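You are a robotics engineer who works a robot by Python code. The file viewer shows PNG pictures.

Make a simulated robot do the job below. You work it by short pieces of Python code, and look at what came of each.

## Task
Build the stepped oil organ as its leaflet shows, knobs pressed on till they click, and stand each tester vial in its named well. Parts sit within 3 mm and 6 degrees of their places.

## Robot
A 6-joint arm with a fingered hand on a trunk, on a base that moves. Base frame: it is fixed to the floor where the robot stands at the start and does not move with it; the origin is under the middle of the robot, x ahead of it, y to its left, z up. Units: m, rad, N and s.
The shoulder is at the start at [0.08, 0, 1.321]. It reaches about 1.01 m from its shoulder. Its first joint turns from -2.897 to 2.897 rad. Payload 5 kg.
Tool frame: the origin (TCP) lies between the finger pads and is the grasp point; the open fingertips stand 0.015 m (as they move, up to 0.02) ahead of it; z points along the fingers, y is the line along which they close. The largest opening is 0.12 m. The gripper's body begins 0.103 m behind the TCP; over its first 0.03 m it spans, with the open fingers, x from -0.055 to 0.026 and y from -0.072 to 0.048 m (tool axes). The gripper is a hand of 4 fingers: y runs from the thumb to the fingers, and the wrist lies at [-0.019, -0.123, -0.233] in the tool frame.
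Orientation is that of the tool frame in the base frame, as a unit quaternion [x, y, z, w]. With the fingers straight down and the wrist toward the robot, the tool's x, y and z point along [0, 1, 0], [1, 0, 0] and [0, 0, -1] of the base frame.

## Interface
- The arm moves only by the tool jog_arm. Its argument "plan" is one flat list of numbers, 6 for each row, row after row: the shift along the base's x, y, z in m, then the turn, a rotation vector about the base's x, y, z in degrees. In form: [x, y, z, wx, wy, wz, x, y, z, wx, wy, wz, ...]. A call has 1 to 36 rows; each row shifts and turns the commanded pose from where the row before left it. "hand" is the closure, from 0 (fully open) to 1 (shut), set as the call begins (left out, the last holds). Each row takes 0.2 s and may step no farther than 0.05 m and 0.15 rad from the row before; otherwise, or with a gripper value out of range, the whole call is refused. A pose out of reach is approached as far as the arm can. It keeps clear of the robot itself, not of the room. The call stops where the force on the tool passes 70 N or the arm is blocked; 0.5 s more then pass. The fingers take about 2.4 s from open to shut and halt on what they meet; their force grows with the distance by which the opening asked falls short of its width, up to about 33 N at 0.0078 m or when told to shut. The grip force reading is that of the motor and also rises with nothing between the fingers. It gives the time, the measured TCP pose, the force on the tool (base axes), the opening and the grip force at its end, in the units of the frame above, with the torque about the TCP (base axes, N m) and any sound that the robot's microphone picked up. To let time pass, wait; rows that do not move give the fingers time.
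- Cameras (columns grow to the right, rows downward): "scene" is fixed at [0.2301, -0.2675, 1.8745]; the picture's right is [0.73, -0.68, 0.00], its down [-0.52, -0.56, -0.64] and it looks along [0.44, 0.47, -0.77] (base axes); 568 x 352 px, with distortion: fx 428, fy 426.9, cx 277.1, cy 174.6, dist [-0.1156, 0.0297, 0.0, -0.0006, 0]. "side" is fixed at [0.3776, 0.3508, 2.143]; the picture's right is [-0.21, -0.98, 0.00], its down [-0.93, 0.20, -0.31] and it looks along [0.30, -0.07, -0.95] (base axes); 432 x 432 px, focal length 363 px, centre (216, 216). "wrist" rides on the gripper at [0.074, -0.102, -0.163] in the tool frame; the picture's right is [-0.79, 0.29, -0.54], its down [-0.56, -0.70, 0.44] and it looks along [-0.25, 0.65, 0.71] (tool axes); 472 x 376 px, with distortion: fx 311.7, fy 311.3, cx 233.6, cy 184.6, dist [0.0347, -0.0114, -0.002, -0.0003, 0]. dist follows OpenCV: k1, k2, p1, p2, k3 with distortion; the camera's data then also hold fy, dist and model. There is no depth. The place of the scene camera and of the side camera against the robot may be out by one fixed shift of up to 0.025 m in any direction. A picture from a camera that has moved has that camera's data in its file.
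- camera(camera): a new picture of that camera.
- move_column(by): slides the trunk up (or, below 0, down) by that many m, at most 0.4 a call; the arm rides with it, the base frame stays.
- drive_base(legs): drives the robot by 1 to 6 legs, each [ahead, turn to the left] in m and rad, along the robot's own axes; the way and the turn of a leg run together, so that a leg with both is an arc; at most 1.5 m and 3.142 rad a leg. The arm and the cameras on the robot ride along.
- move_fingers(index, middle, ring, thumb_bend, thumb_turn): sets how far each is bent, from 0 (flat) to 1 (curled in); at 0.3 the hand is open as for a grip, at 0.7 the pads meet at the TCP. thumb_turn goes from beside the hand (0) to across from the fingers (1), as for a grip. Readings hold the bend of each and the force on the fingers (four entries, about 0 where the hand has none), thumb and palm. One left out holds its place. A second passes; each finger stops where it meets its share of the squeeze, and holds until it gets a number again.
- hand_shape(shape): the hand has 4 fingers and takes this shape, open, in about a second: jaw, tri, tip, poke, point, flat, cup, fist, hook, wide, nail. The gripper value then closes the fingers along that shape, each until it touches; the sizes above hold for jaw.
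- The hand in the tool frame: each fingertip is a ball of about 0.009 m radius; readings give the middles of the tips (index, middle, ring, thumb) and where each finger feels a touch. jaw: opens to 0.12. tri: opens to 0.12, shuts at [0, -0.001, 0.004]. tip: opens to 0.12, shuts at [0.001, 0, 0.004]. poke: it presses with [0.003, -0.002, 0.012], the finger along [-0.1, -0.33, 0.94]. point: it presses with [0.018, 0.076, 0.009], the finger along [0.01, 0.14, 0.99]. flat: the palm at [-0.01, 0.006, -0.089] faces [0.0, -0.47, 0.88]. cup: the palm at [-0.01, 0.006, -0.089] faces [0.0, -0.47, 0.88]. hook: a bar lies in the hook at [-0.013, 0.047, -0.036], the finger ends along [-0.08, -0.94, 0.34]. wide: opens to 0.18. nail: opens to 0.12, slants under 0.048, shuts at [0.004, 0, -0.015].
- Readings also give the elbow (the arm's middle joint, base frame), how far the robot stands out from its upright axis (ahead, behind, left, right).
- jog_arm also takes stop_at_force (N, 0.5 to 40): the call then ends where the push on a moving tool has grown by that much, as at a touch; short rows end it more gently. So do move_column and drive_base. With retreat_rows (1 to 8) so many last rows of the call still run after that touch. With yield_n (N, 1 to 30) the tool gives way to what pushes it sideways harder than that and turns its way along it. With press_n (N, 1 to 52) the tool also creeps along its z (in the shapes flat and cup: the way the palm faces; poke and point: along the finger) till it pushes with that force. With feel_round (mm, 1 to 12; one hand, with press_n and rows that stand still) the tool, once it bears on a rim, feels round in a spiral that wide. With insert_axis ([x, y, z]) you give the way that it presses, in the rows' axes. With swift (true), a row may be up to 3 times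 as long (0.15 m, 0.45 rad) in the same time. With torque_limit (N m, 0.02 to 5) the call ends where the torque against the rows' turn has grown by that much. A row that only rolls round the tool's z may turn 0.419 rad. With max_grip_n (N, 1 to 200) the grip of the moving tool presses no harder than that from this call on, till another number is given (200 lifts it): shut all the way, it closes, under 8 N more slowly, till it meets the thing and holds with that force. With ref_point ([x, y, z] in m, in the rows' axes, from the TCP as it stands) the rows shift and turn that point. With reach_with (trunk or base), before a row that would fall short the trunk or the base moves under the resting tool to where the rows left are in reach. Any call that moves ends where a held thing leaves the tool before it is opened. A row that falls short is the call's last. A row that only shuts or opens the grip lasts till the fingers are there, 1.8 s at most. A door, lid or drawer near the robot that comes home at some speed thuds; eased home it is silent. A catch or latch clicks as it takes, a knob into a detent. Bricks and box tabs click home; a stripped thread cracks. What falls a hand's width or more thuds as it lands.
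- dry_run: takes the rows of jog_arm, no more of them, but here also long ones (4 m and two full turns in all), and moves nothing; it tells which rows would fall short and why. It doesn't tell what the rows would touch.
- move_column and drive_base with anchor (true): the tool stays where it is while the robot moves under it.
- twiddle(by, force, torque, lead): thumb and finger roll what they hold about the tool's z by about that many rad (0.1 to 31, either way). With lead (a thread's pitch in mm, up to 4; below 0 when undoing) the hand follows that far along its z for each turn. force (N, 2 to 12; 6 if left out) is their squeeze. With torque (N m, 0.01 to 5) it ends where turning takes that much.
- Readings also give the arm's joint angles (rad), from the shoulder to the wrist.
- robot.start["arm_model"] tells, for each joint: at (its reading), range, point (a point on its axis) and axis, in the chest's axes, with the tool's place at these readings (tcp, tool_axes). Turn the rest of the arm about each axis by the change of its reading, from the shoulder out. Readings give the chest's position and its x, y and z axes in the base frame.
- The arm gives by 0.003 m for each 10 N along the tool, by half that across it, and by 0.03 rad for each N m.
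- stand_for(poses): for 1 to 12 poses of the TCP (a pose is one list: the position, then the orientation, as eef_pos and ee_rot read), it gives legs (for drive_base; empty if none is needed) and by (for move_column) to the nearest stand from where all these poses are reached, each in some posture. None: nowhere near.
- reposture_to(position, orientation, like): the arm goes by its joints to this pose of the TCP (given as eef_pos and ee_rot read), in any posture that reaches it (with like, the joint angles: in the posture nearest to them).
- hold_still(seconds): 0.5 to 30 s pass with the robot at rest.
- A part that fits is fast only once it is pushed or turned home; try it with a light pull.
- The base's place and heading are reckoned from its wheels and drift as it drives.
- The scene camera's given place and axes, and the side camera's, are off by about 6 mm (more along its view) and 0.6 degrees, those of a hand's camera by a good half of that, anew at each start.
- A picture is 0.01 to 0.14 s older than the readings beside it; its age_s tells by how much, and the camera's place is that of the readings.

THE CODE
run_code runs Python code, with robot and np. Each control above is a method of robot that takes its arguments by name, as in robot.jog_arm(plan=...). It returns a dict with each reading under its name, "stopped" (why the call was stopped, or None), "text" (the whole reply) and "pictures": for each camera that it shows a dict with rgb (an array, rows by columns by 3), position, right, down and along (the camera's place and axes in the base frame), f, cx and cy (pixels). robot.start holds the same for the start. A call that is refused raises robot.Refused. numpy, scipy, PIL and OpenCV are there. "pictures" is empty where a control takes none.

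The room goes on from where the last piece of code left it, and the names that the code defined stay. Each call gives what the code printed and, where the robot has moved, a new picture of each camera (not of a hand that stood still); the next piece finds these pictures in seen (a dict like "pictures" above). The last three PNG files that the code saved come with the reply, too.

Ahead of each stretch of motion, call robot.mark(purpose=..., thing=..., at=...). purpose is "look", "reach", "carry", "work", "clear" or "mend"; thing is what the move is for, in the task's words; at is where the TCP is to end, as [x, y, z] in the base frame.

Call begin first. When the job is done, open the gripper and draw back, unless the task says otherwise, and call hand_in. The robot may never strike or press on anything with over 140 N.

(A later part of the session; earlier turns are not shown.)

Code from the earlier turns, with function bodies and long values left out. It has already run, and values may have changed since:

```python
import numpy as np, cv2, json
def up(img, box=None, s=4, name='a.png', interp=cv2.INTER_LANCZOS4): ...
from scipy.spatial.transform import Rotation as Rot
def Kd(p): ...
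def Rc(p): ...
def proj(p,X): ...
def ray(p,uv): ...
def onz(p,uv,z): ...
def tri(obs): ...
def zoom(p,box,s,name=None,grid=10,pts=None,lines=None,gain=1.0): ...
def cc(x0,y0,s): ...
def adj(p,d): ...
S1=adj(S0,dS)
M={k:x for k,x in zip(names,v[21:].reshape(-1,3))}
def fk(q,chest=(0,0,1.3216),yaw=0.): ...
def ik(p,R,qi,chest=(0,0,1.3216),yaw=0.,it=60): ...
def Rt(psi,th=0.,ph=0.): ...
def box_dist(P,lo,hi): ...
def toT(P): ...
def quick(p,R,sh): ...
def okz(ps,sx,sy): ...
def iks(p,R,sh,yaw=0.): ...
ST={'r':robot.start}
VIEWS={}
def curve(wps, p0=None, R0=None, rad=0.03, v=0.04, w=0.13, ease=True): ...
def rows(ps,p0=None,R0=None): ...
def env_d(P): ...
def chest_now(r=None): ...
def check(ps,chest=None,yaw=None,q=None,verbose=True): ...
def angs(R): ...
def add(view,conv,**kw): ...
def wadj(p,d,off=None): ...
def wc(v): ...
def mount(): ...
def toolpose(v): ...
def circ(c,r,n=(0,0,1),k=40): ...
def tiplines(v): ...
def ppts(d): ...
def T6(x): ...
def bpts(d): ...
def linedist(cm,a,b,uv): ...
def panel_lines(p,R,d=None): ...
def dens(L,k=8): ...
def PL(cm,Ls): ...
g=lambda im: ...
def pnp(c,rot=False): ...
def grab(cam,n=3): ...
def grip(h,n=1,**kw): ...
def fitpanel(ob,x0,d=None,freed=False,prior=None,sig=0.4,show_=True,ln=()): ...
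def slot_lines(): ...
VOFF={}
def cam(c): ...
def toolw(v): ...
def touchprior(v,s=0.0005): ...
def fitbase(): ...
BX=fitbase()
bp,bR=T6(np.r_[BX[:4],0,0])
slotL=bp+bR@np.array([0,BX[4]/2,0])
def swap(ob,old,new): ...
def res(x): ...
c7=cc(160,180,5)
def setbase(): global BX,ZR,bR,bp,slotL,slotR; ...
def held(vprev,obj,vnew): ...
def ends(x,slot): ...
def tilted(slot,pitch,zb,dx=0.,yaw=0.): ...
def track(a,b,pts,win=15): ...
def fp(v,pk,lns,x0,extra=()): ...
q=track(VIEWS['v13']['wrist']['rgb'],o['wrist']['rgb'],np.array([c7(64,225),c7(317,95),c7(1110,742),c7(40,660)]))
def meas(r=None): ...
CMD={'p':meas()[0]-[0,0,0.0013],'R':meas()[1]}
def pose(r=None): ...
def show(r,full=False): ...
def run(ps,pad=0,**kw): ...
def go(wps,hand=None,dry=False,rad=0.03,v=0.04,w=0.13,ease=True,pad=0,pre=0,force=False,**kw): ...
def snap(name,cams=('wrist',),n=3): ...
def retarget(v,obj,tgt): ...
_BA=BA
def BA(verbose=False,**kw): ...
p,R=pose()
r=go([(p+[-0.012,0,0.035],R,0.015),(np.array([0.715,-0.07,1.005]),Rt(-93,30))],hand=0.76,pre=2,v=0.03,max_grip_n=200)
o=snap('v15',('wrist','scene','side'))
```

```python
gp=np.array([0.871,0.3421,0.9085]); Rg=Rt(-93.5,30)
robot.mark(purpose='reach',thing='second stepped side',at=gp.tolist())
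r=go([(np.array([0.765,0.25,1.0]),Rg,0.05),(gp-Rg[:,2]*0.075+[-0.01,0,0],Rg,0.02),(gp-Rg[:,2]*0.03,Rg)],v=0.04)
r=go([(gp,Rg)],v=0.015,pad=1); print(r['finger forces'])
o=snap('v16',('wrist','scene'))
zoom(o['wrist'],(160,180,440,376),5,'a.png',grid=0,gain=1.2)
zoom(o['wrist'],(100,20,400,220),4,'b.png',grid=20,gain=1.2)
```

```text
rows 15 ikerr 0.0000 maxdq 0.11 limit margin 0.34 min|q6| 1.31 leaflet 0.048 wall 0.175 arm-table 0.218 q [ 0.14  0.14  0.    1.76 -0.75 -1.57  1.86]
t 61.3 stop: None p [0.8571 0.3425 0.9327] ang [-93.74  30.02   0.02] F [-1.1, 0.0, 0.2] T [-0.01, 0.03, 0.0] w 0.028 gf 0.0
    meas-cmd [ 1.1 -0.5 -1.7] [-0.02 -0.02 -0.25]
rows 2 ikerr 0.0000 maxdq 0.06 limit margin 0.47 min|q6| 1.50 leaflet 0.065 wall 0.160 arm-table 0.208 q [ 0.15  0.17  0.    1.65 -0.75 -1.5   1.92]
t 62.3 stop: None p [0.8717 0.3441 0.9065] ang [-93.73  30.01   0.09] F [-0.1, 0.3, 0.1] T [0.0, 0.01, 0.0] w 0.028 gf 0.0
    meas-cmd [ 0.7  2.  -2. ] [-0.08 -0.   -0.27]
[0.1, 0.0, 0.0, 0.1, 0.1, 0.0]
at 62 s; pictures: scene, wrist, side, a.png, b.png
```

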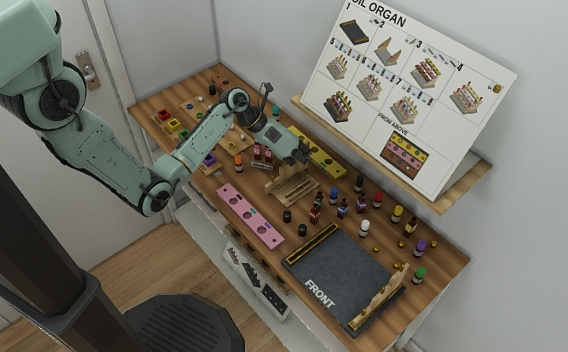

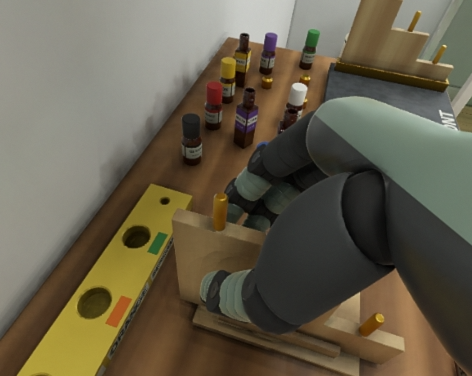

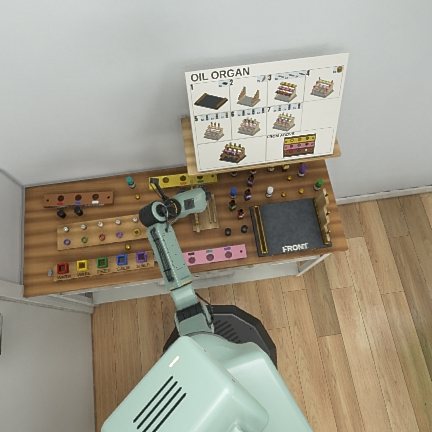

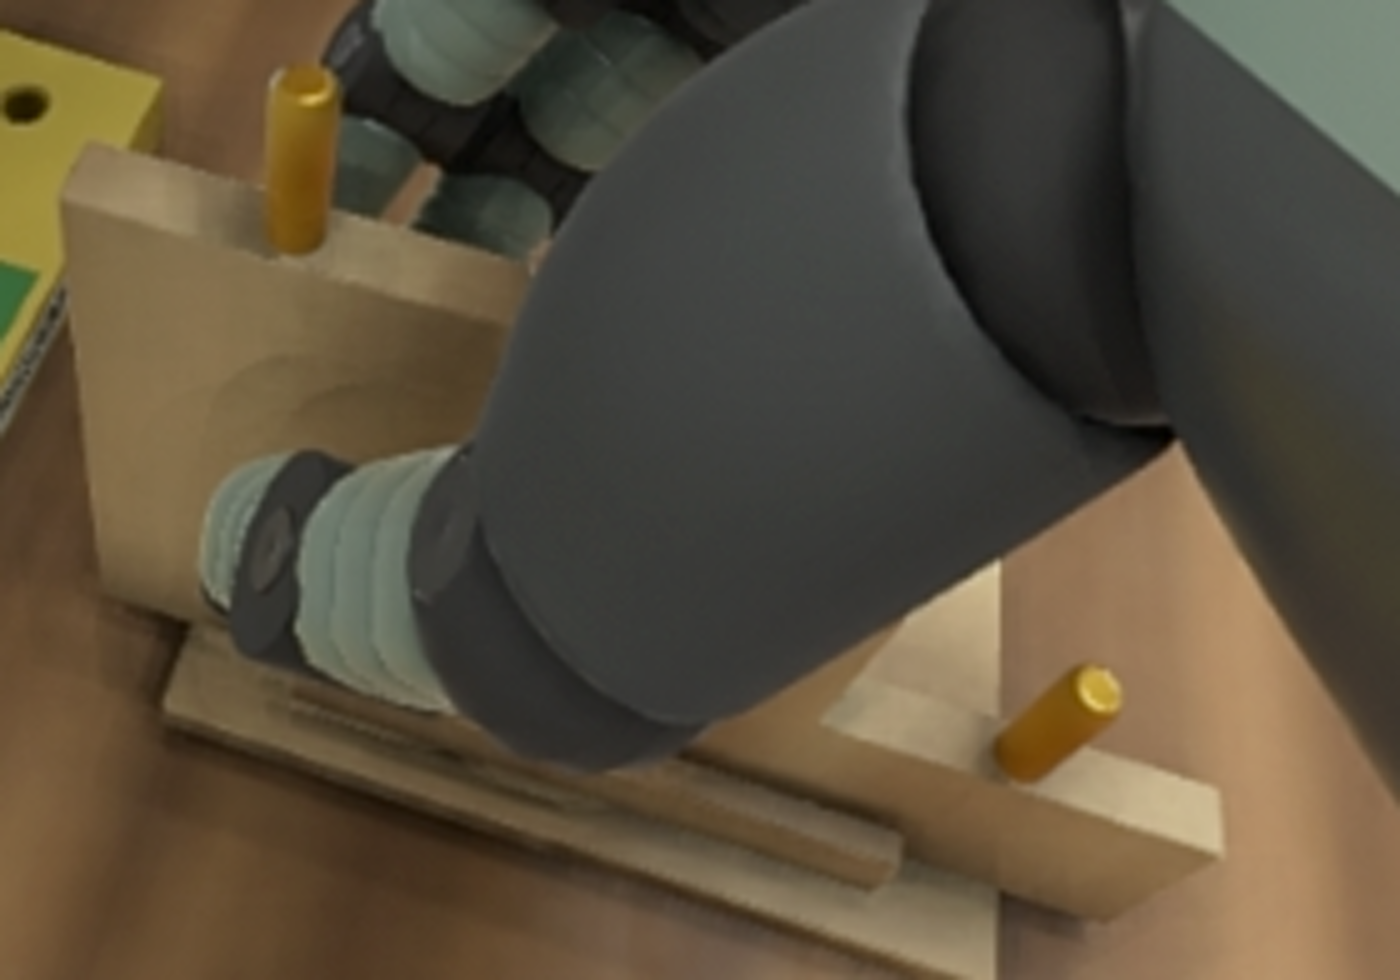

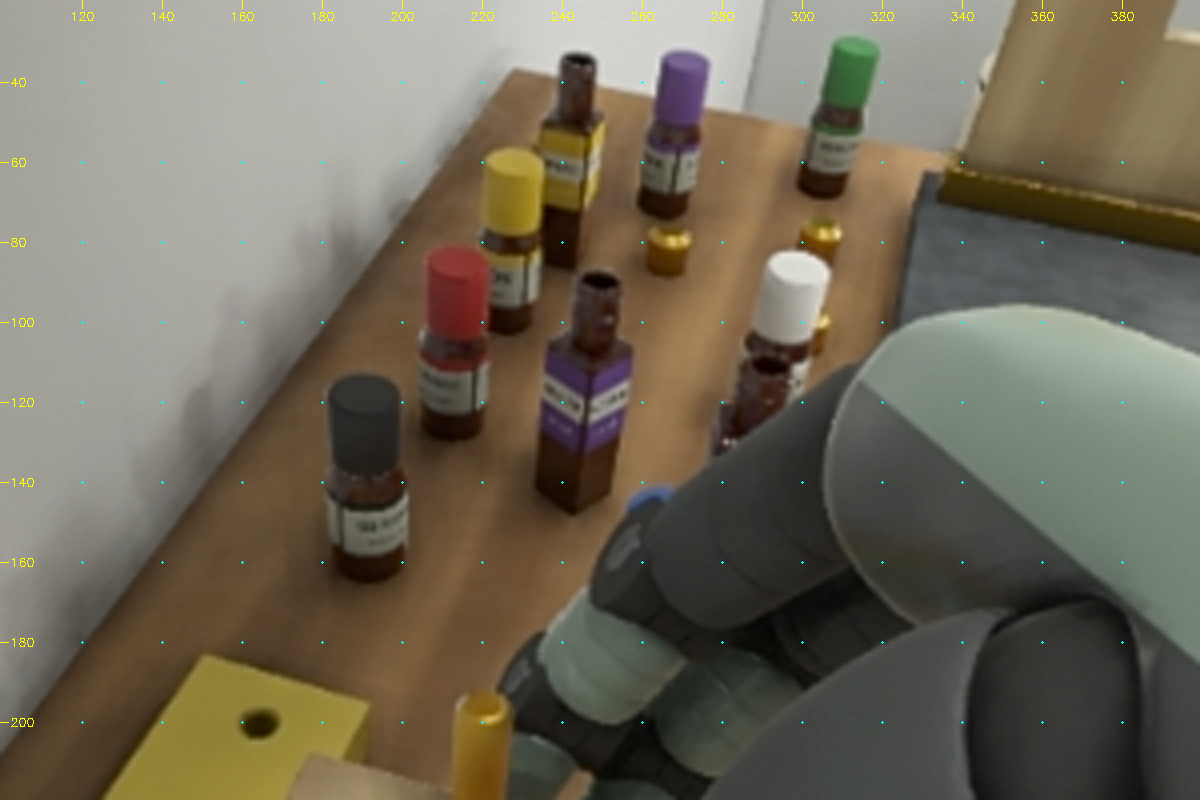

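```python
CMD['p']+=np.array([0.0012,0.0006,-0.0018]); CMD['R']=Rot.from_rotvec(np.radians([0,0,-0.2])).as_matrix()@CMD['R']; VIEWS['v16']['cmd']=pose()
c=cc(100,20,4); add('v16',c,tBR=(513,69),green=(856,46),purple=(685,61),yellow=(514,160),red=(458,262),black=(364,393),white=(797,265),sqY=(578,61),sqP=(599,281),yelR=(259,724),k2=(669,250))
add('v16',c7,pL3=(307,84),pL1=(1099,688))
c=cc(100,130,4); add('v15',c,green=(166,403),k3=(101,704))
BA(['pL1','pL3'])
W=cam('v16')
x16=fitpanel([(W,k,c7(*xy)) for k,xy in dict(bt_n=(62,196),bt_f=(90,143),p3=(307,84),bb_n=(104,595),i1_n=(820,718),p1=(1099,688),t1_f=(1219,790),t1_n=(1224,857),fb_n=(1105,921)).items()],[0.825,0.345,0.808,-0.06,0,0],prior=lambda x:np.array([(x[2]-0.808)/0.001]))
p_,R_=T6(x16); print('TCP in panel frame',(toolw('v16')[0]-p_)@R_)
```

```text
cost 79.4 hand-eye [ 0.0001  0.0019 -0.0004 -0.0084 -0.0013 -0.0003] sd [0.0008 0.0008 0.0018 0.0013 0.0015 0.0015] drift [-0.0004  0.0026 -0.0006] intr [ 0. -0.  0.]
D 51 rms 0.24  [('pR3', [0.1, -0.9])]
S 57 rms 0.17  []
v0 12 rms 0.23 [ 0.  -0.1 -0.1 -0.1  0.1 -0. ] []
v1 11 rms 0.25 [-0.   0.1  0.6  0.  -0.3 -0. ] []
v15 2 rms 0.28 [-0.4 -0.2 -0.3 -0.1  0.2 -0.1] []
v16 13 rms 0.28 [ 0.4 -0.5 -0.3  0.6 -0.1 -0.3] []
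v2 12 rms 0.20 [ 0.2  0.5  0.3  0.  -0.2  0.2] []
v3 23 rms 0.15 [-0.1 -0.5  0.3 -0.4  0.1 -0.2] []
v4 14 rms 0.24 [-0.8  0.8  0.3 -0.2 -0.1  0.5] []
v6 6 rms 0.35 [ 0.8 -0.1 -0.5 -0.   0.  -0.3] [('green', [-0.9, 0.4])]
v7 4 rms 0.25 [-0.  -0.1 -0.3  0.1  0.2  0. ] []
pL1 [0.7667 0.3487 0.8743] [1.1 1.4 2.2]
pL3 [0.8829 0.3413 0.9535] [0.9 1.3 1.8]
p [0.8249 0.3459 0.8074] ypr [-3.16 -0.13  0.4 ] dims [] sd mm [0.2 0.3 0.4] [0.14 0.15 0.22] res [-0.2  0.1  0.1 -0.4  0.1  0.2 -0.2 -0.3  0.   1.  -0.2  0.1 -0.1 -0.3  0.1 -0.7  0.4  0.4 -0.3]
TCP in panel frame [0.0475 0.0011 0.0986]
at 62 s; pictures: none, as the robot has not moved
```

```python
r=grip(0.96,2); print(r['bend'])
o=snap('v17',('wrist',))
```

```text
t 63.8 stop: None p [0.8718 0.344  0.9063] ang [-93.67  29.98   0.17] F [-1.0, 0.4, -0.8] T [-0.04, 0.03, -0.04] w 0.0076 gf 15.7
    mean force : [0.07, -0.15, 0.28]
    touch : [[0.0115, 0.003, 0.0038], [-0.0118, 0.0041, 0.0034], None, [0.0001, -0.0061, 0.0033]]
   ff [7.6, 8.8, 0.0, 0.0, 16.0, 0.0] tips [[0.011, 0.0107, 0.0039], [-0.0119, 0.0112, 0.0037], [-0.0331, -0.0083, -0.0729], [-0.0004, -0.0129, 0.0035]]
[0.7, 0.69, 0.99, 0.67, 1.0]
at 64 s; pictures: scene, wrist, side
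```

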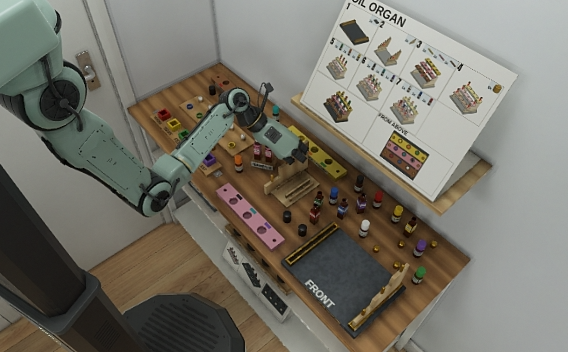

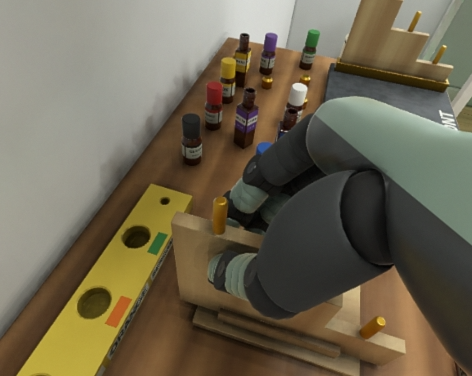

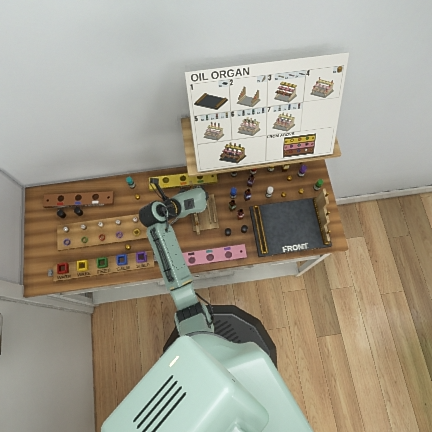

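```python
r=show(robot.move_fingers(ring=0.99)); print(r['finger forces'],r['fingertips'],r['bend'],r['shape'])
o=snap('v18',('wrist',))
pts=np.array([c7(64,205),c7(307,100),c7(1105,700),c7(1224,860)])
print(track(VIEWS['v17']['wrist']['rgb'],o['wrist']['rgb'],pts)-pts)
```

```text
t 64.8 stop: None p [0.8718 0.3441 0.9062] ang [-93.7   29.94   0.15] F [-0.3, -1.0, 0.5] T [0.0, 0.03, -0.01] w 0.0113 gf 12.8
    mean force : [-0.08, -0.57, 0.03]
    touch : [[0.011, 0.0036, 0.0043], [-0.0105, 0.0032, 0.0042], None, [0.0, -0.0057, 0.0031]]
[5.7, 7.5, 0.1, 0.1, 13.0, 0.0] [[0.011, 0.0107, 0.0039], [-0.01, 0.0108, 0.0045], [-0.0333, -0.0133, -0.0716], [-0.0004, -0.0129, 0.0035]] [0.7, 0.69, 0.99, 0.67, 1.0] fingers
[[-0.1036  0.4636]
 [ 0.2313  0.2847]
 [-0.0044 -0.0987]
 [-0.0568 -0.1327]]
at 65 s; pictures: scene, wrist, side
```

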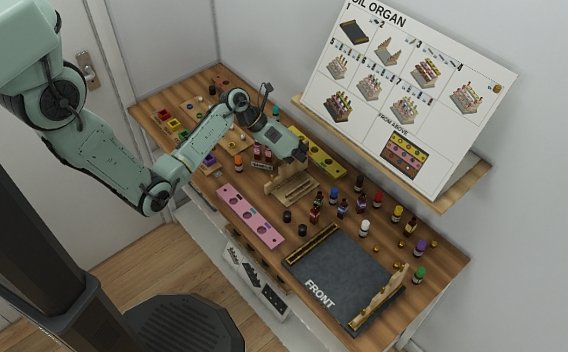

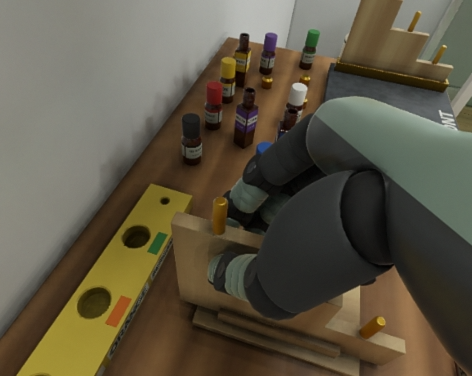

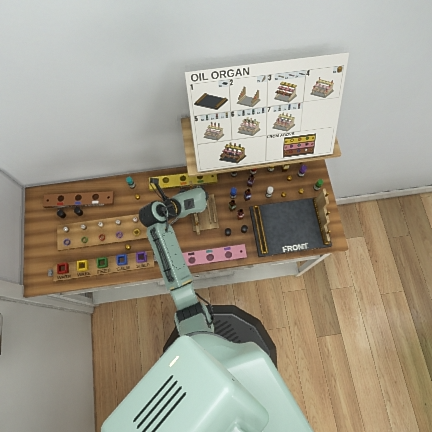

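```python
VOFF['v18']=VOFF['v16']
setbase()
t=slotL.copy(); t[2]=ZR+0.012
pn,Rn=retarget('v16',T6(x16),(t,bR)); print(pn,angs(Rn))
p,R=pose()
robot.mark(purpose='carry',thing='second stepped side',at=[float(pn[0]),float(pn[1]),0.92])
r=go([(p+[0,0,0.028],R,0.012),(np.array([0.768,0.32,1.012]),R,0.04),(np.array([pn[0],pn[1]+0.01,1.012]),Rn,0.04),(pn,Rn)],v=0.028,pad=1)
print(r['finger forces'],r['fingertips'])
o=snap('v19',('wrist','scene','side'))
pred=held('v16',T6(x16),'v19')
zoom(o['wrist'],(160,180,440,376),5,'a.png',grid=0,gain=1.2,lines=PL(cam('v19'),panel_lines(*pred)[:1]+[slot_lines()[0],slot_lines()[2]]))
zoom(o['wrist'],(160,180,440,376),5,'b.png',grid=0,gain=1.2)
zoom(o['scene'],(270,180,360,280),10,'c.png',gain=1.3)
```

```text
[ 0.6992  0.0025  0.8204 -0.0561  0.2367  0.0211  0.185   0.0149  0.28    0.2   ] -3.2146587270430977 [-0.3  0.   0.3 -0.1  0.7 -0.3  0.5 -0.7 -0.2 -0.3  0.4 -0.   0.2 -0.2 -0.5 -0.1  0.3  0.2 -0.  -0.2 -0.5  0.7 -0.4 -0.3  0.6  0.1  0.5  0.3 -0.2 -0.9 -1.
 -0.6  0.  -0.3 -0.8  0.1 -0.4  0.3  0.1 -0.6  0.  -1.  -0.   0.8 -0.2  0.4  0.3 -0.4 -0.  -0.8 -0.1  0.4 -0.5  0.1  0.6 -0.5 -0.3 -0.8 -0.3  1.  -1.3 -0.6
 -0.4  0.4  0.8  0.3  2.4  1.8 -0.2  1.7  0.6  0.1 -0.4 -2.2 -0.9 -0.9 -0.8 -2.1  0.4  0.7  0.4  0.6  0.8 -0.1 -0.1  0.3  0.7  0.   0.6 -0.8  0.   0. ]
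[ 0.6926 -0.1156  0.8204] [0.7059 0.1206 0.8204] 0.8353192510019241
[0.7535 0.118  0.9465] [-93.53  29.87   0.46]
rows 17 ikerr 0.0000 maxdq 0.10 limit margin 0.28 min|q6| 1.30 leaflet 0.044 wall 0.159 arm-table 0.211 q [ 0.75 -0.04  0.    2.01 -0.46 -1.3   1.36]
t 68.6 stop: None p [0.7543 0.1188 0.9468] ang [-93.53  29.84   0.68] F [0.5, 0.6, -0.1] T [-0.01, -0.01, -0.02] w 0.0112 gf 12.8
    touch : [[0.0116, 0.0041, 0.0041], [-0.0108, 0.0039, 0.0037], None, [-0.0006, -0.0058, 0.0029]]
    meas-cmd [0.8 0.7 0.3] [-0.19  0.04 -0.12]
[6.4, 6.5, 0.0, 0.0, 12.9, 0.0] [[0.011, 0.0107, 0.0039], [-0.0114, 0.0108, 0.0046], [-0.0333, -0.0133, -0.0716], [-0.0004, -0.0129, 0.0035]]
at 69 s; pictures: scene, wrist, side, a.png, b.png, c.png
```

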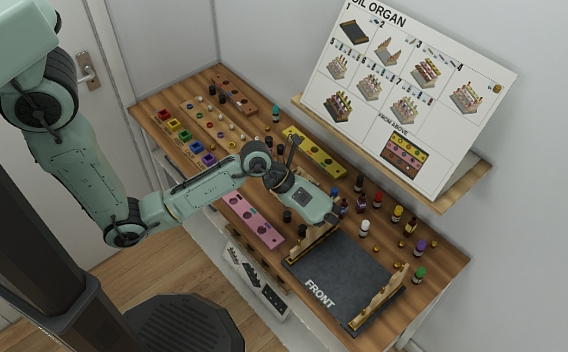

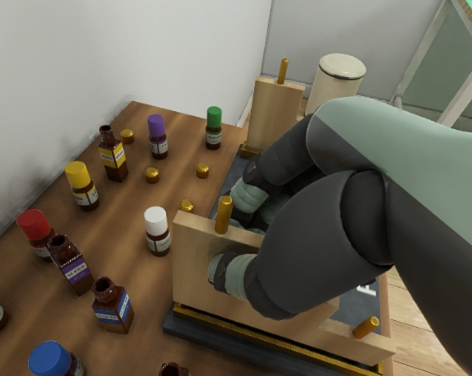

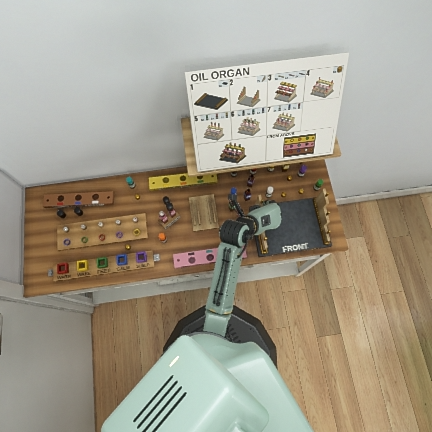

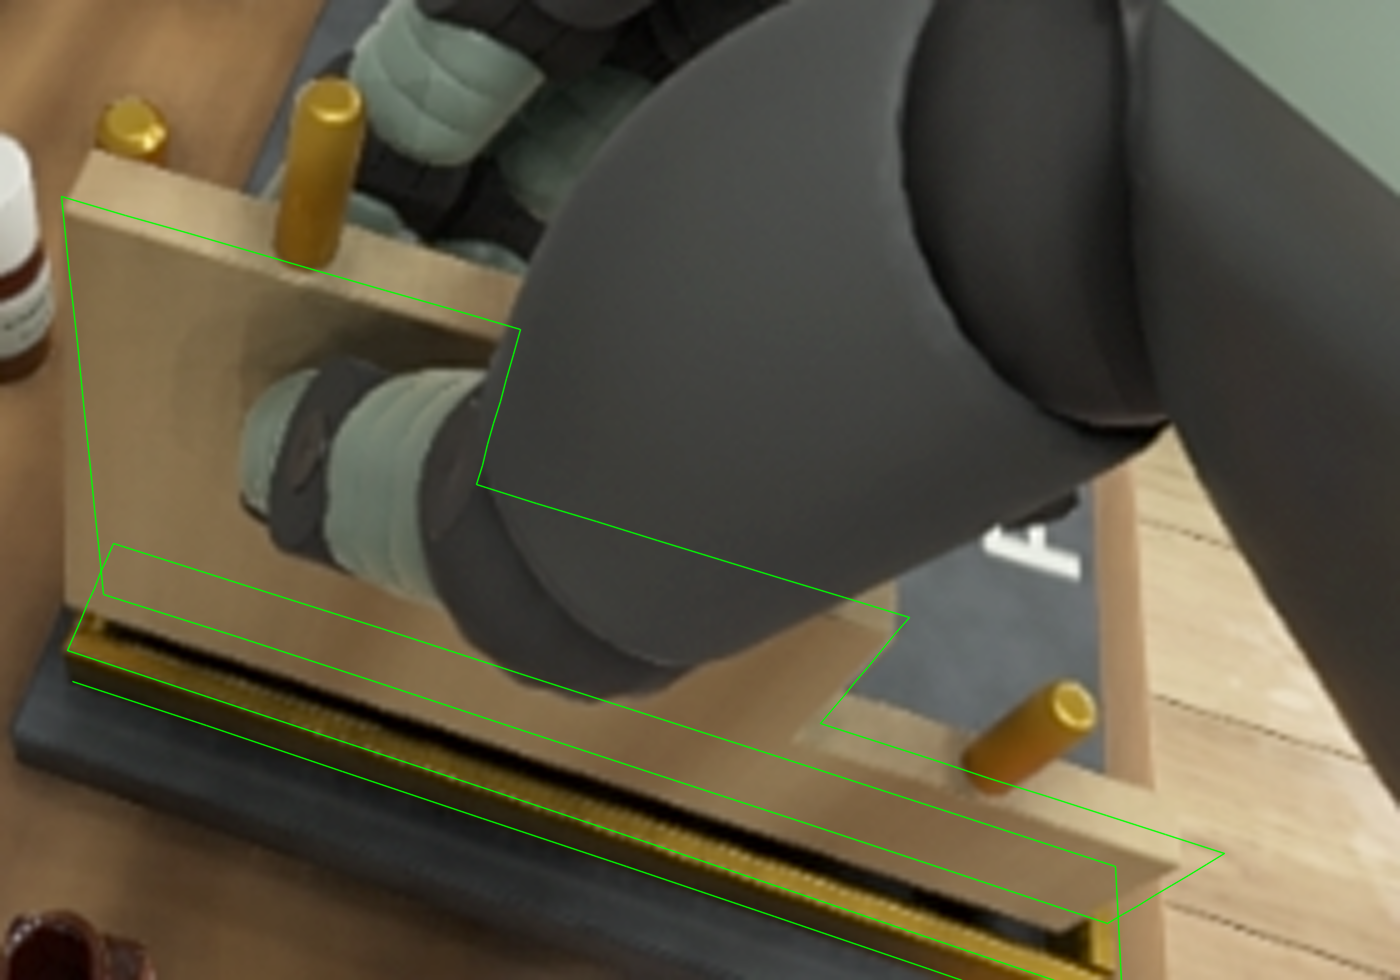

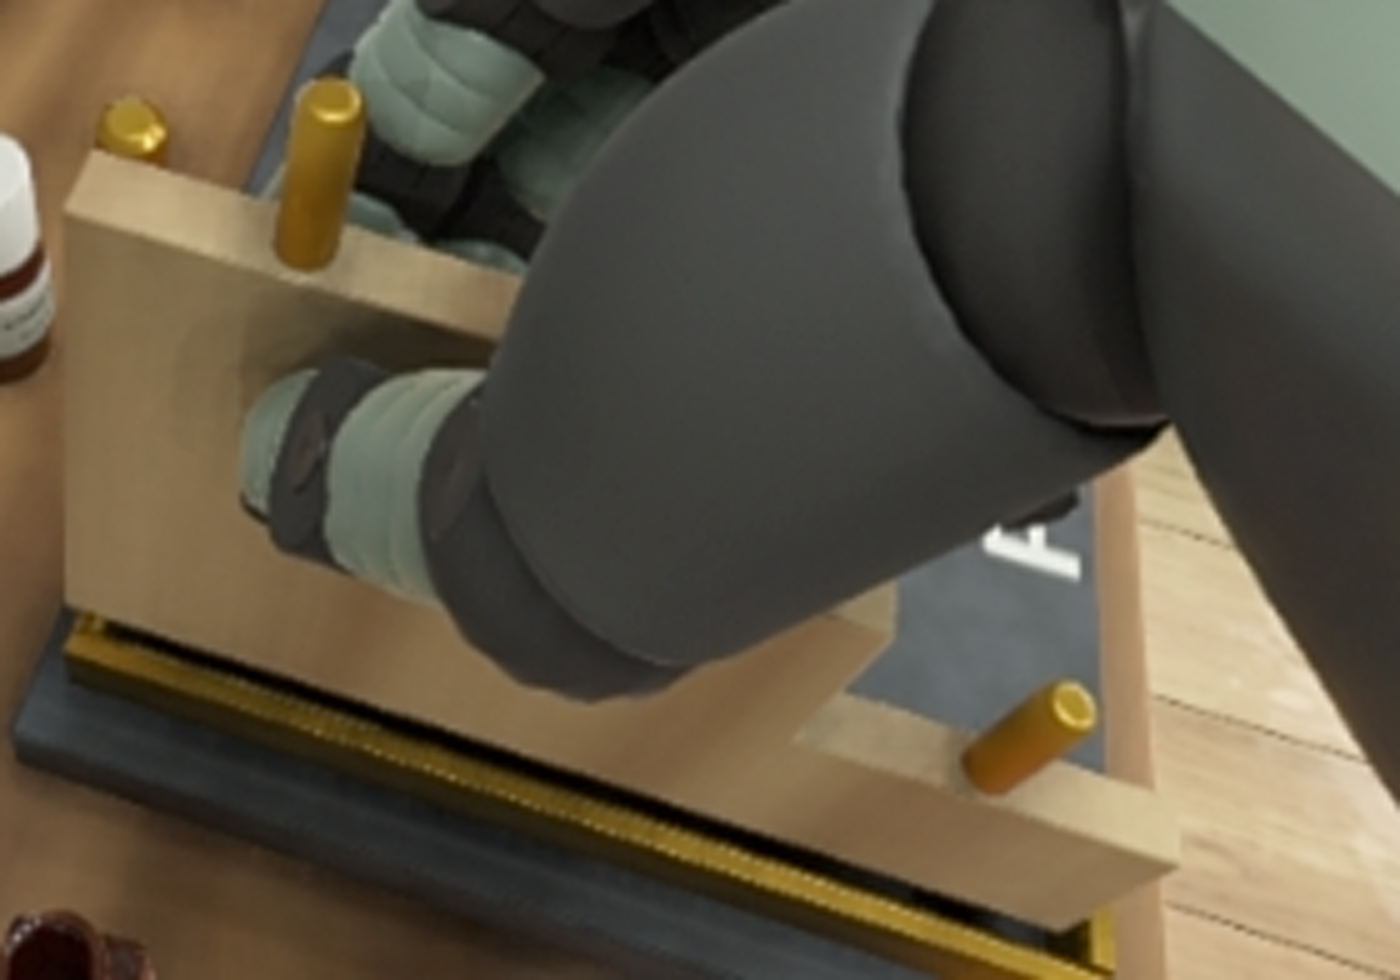

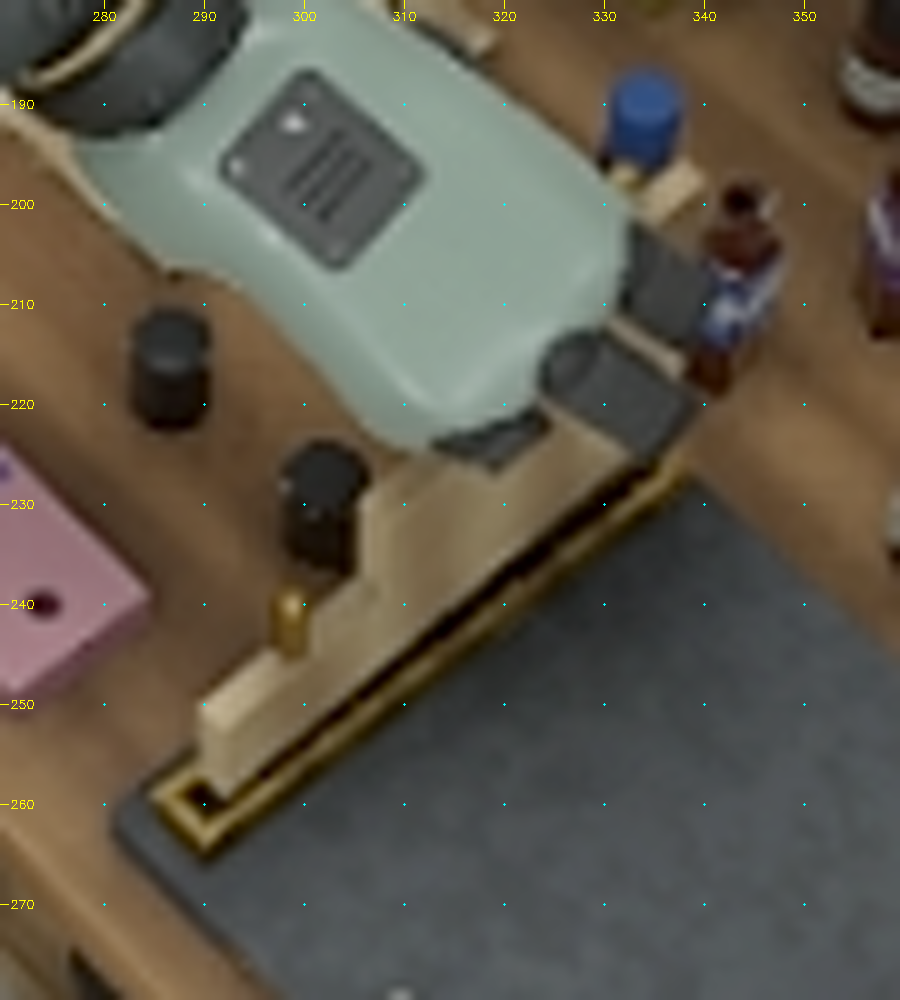

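```python
zoom(VIEWS['v19']['wrist'],(0,90,240,376),4,'a.png',grid=0,gain=1.2,pts=proj(cam('v19'),[M[k] for k in ('green','purple','k2','k3','k4','tBR','white','yellow','red','blue','sqB','sqP','sqY')]))
s19=cc(270,180,10)
ex19=lambda:[(S1,k,s19(*xy)) for k,xy in dict(bt_n=(685,160),bt_f=(704,180),p1=(292,600),t1_n=(198,707),t1_f=(220,728),fb_f=(226,800)).items()]
pk19=dict(bt_n=(66,211),bt_f=(95,149),p3=(332,101),bb_n=(68,604),t2_n=(891,636),i1_n=(796,740),p1=(1073,705),t1_f=(1177,795),t1_n=(1181,868),fb_n=(1059,931))
x19=fp('v19',pk19,[],np.r_[t,BX[3],0,0],ex19()); ends(x19,slotL)
```

```text
p [0.712  0.1223 0.8454] ypr [-2.13 -3.09  0.67] dims [] sd mm [0.2 0.2 0.3] [0.12 0.11 0.16] res [-0.  -0.8 -0.1  0.3  0.   0.1  0.1  0.   0.8 -0.  -0.3 -0.5 -0.3  0.  -0.2  1.1  0.2 -0.7  0.   0.  -0.5  0.2  0.1  0.3 -0.4  0.2 -0.1 -0.1 -0.   0.1 -0.4
 -0.6 -0.3]
back [ 5.9  3.6 14.8]
front [6.2 0.3 5.4]
at 69 s; pictures: a.png
```

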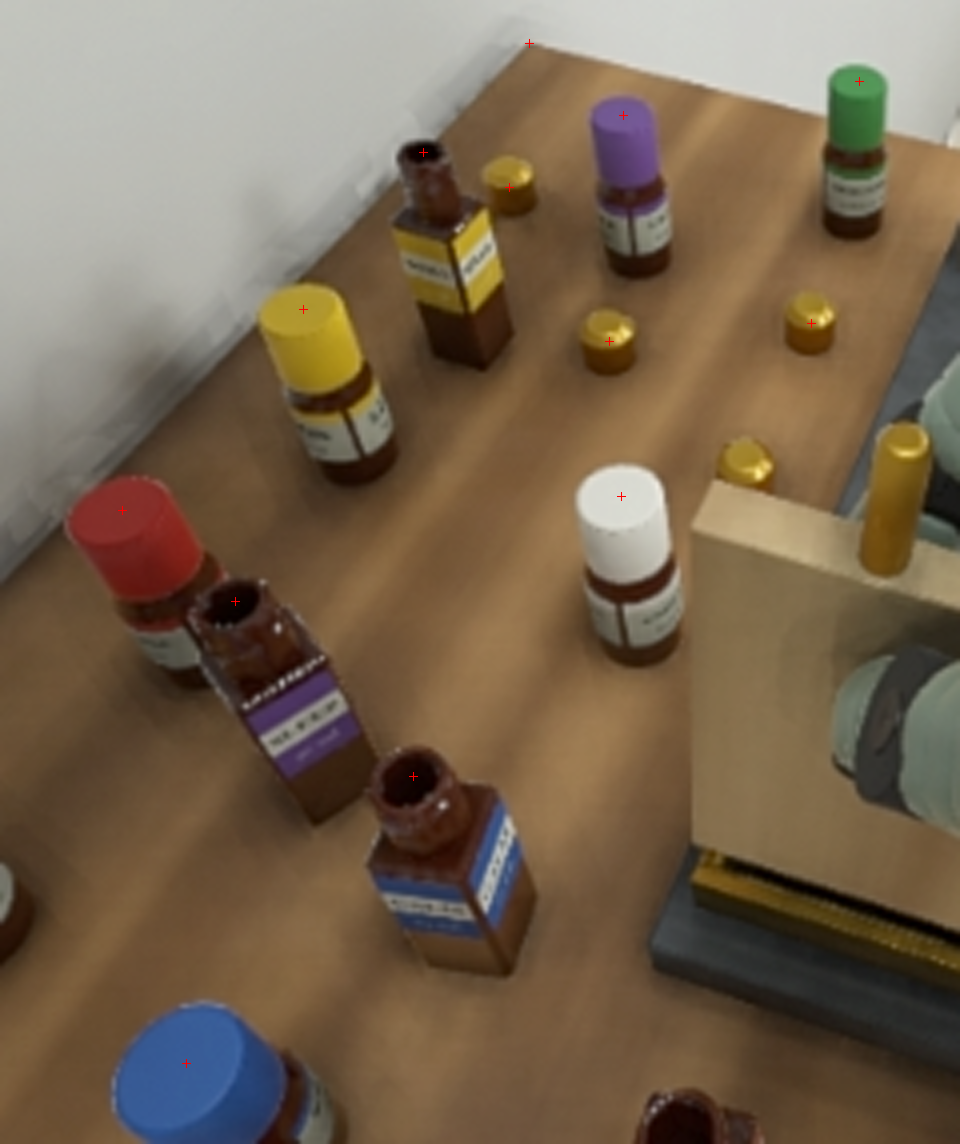

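```python
c=cc(0,90,4); add('v19',c,tBR=(529,43),green=(857,81),purple=(623,115),yellow=(303,308),red=(119,511),white=(620,495),blue=(182,1067),sqY=(422,152),sqP=(233,602),sqB=(412,776),k2=(608,341),k3=(810,322),k4=(510,185))
p1,R1=retarget('v19',T6(x19),tilted(slotL,0.4,0.004,0.0003))
r=go([(p1,R1)],v=0.005,w=0.03,ease=False,pad=1)
o=snap('v20',('wrist',))
pts=np.array([c7(66,211),c7(332,101),c7(1073,705),c7(1181,868),c7(70,600)])
d=track(VIEWS['v19']['wrist']['rgb'],o['wrist']['rgb'],pts,11)-pts; print(np.round(d,1).tolist())
pred=held('v19',T6(x19),'v20'); xp=np.r_[pred[0],Rot.from_matrix(pred[1]).as_euler('ZYX')]; ends(xp,slotL)
zoom(o['wrist'],(160,180,440,376),5,'a.png',grid=0,gain=1.2,lines=PL(cam('v20'),panel_lines(*pred)[:1]+[slot_lines()[0],slot_lines()[2]]))
zoom(o['wrist'],(160,180,440,376),5,'b.png',grid=0,gain=1.2)
```

```text
rows 3 ikerr 0.0000 maxdq 0.02 limit margin 0.57 min|q6| 1.32 leaflet 0.044 wall 0.251 arm-table 0.243 q [ 0.73 -0.01  0.    1.97 -0.51 -1.35  1.36]
t 69.8 stop: None p [0.7542 0.1167 0.937 ] ang [-94.17  26.06   1.48] F [-1.0, 1.0, -0.4] T [0.0, -0.04, -0.01] w 0.0112 gf 13.0
    touch : [[0.0117, 0.0038, 0.0036], [-0.0108, 0.0039, 0.0052], None, [0.0015, -0.0058, 0.003]]
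    meas-cmd [ 0.5  0.3 -1.3] [-0.14  0.35 -0.02]
[[0.3, -0.2], [0.3, -0.1], [-8.9, 54.1], [-0.9, -0.1], [1.0, -0.2]]
back [-0.5 -0.3  2.2]
front [-0.5 -0.6  4.4]
at 70 s; pictures: scene, wrist, side, a.png, b.png
```

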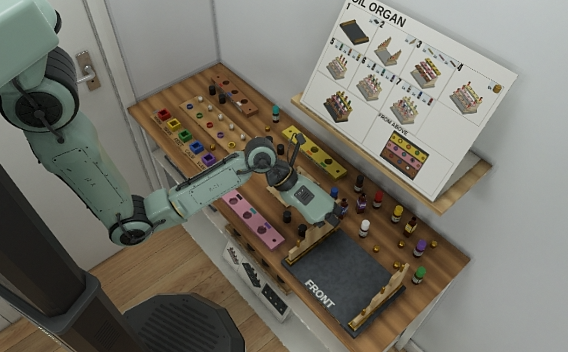

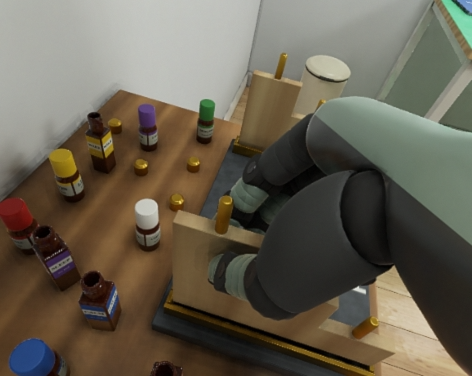

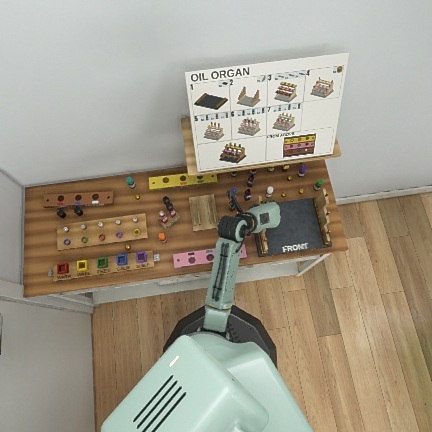

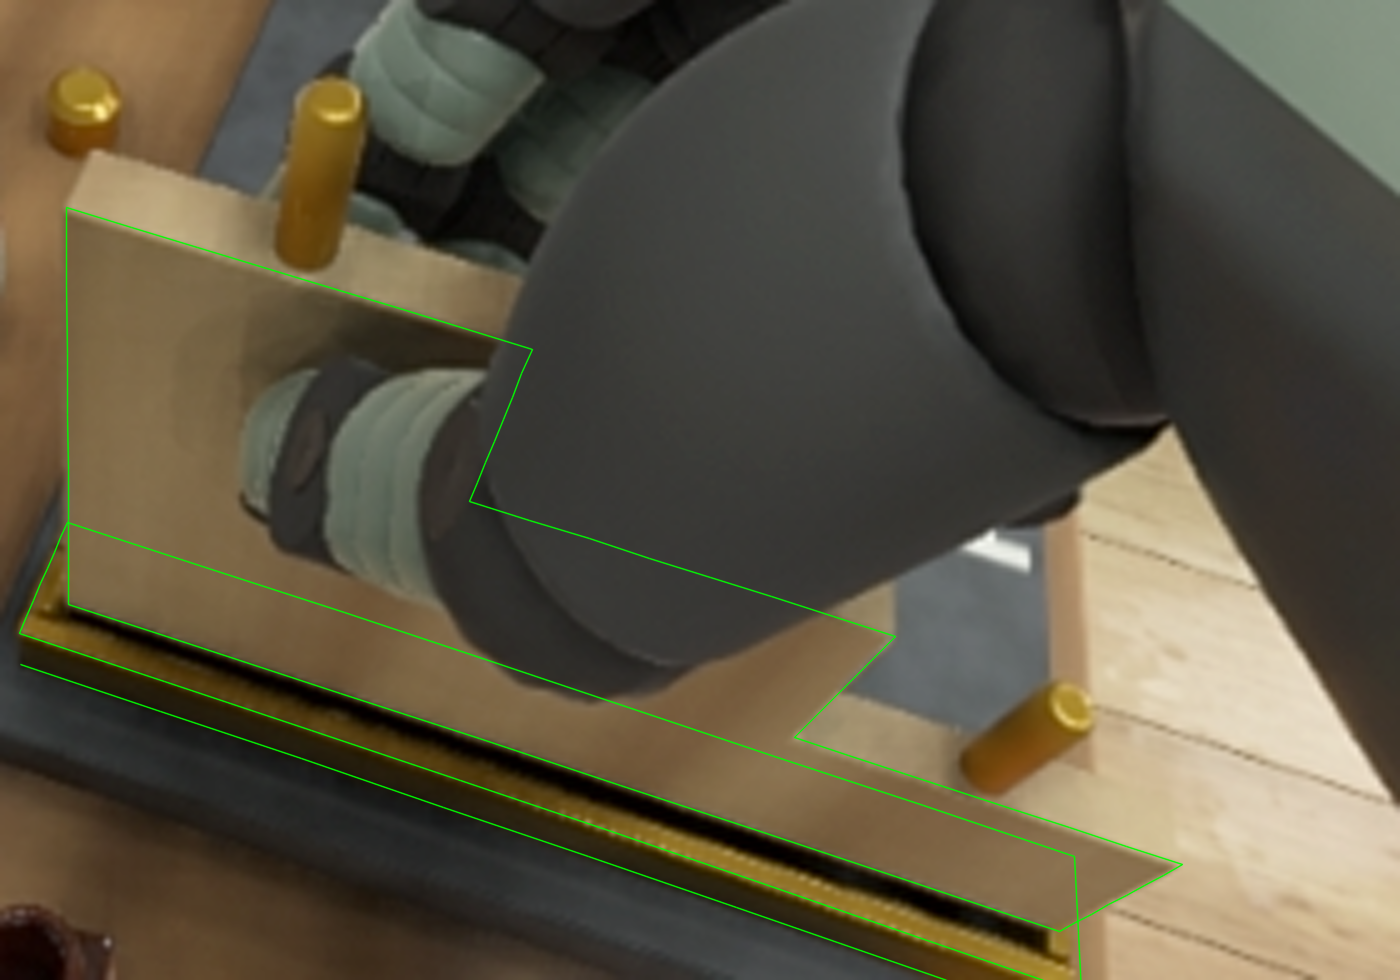

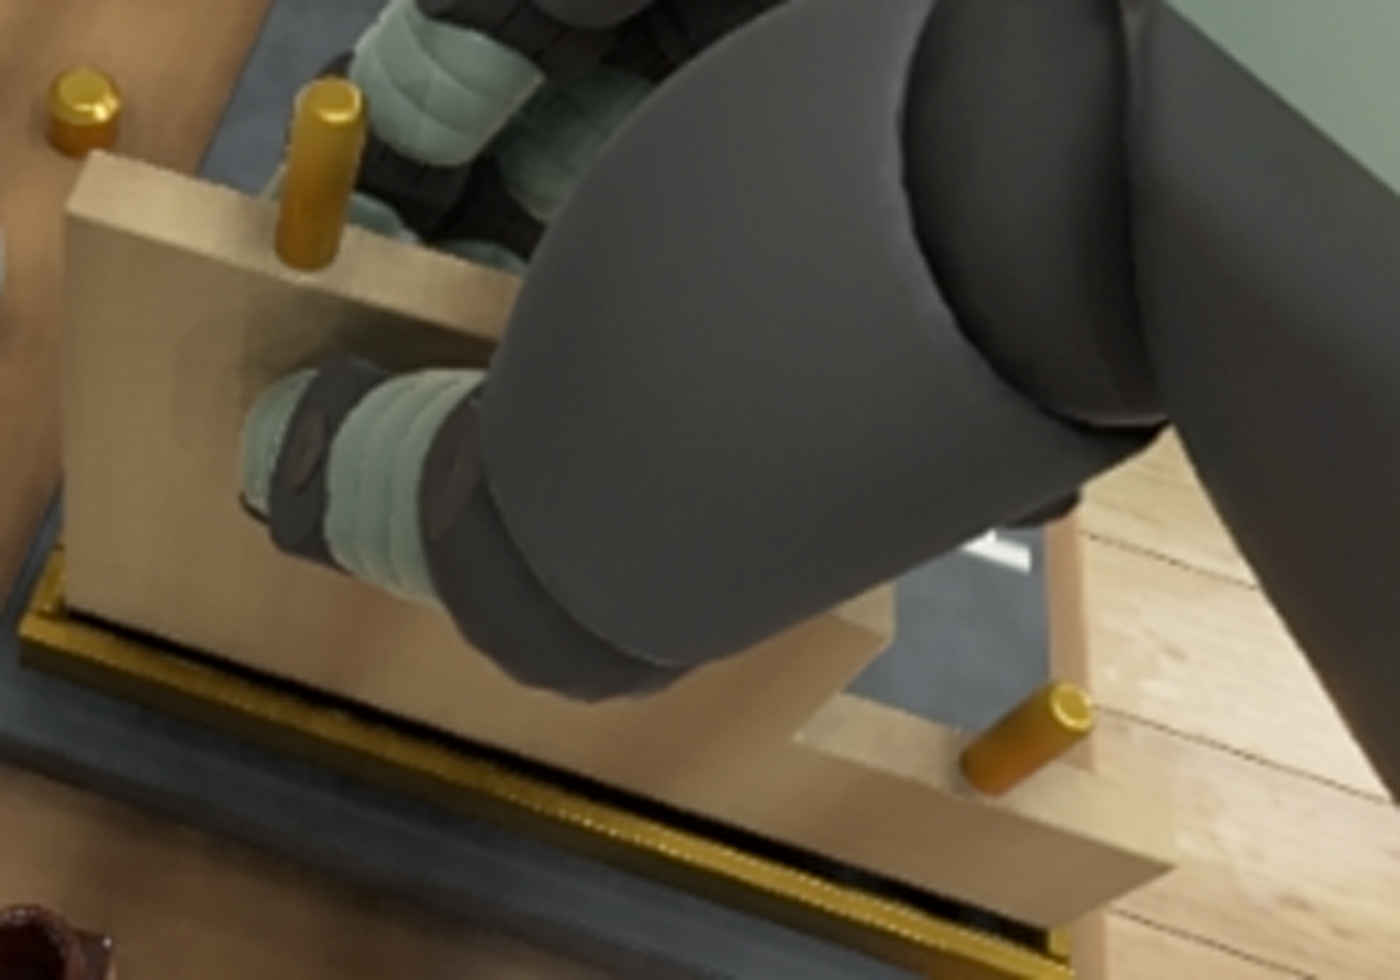

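```python
p,R=pose()
r=go([(p+[0,0,-0.0215],R)],v=0.004,ease=False,pad=2,stop_at_force=7)
o=snap('v21',('wrist','scene'))
pred=held('v19',T6(x19),'v21'); xp=np.r_[pred[0],Rot.from_matrix(pred[1]).as_euler('ZYX')]; ends(xp,slotL)
zoom(o['wrist'],(140,180,420,376),5,'b.png',grid=0,gain=1.2)
zoom(o['scene'],(270,180,360,280),10,'c.png',gain=1.3)
```

```text
rows 6 ikerr 0.0000 maxdq 0.02 limit margin 0.60 min|q6| 1.29 leaflet 0.045 wall 0.251 arm-table 0.235 q [ 0.73 -0.02  0.    1.92 -0.52 -1.29  1.39]
t 71.5 stop: None p [0.7534 0.1167 0.9174] ang [-94.04  26.16   1.61] F [-0.3, -1.1, 4.3] T [0.01, -0.03, -0.01] w 0.0114 gf 13.4
    mean force : [0.48, -0.19, 3.12]
    touch : [[0.0109, 0.0047, 0.0032], [-0.0106, 0.0037, 0.0037], None, [0.0001, -0.0063, 0.0028]]
    meas-cmd [-0.3  0.3  0.7] [-0.26  0.26  0.05]
back [ -1.2  -0.6 -17.3]
front [ -1.2  -1.  -15.4]
at 72 s; pictures: scene, wrist, side, b.png, c.png
```

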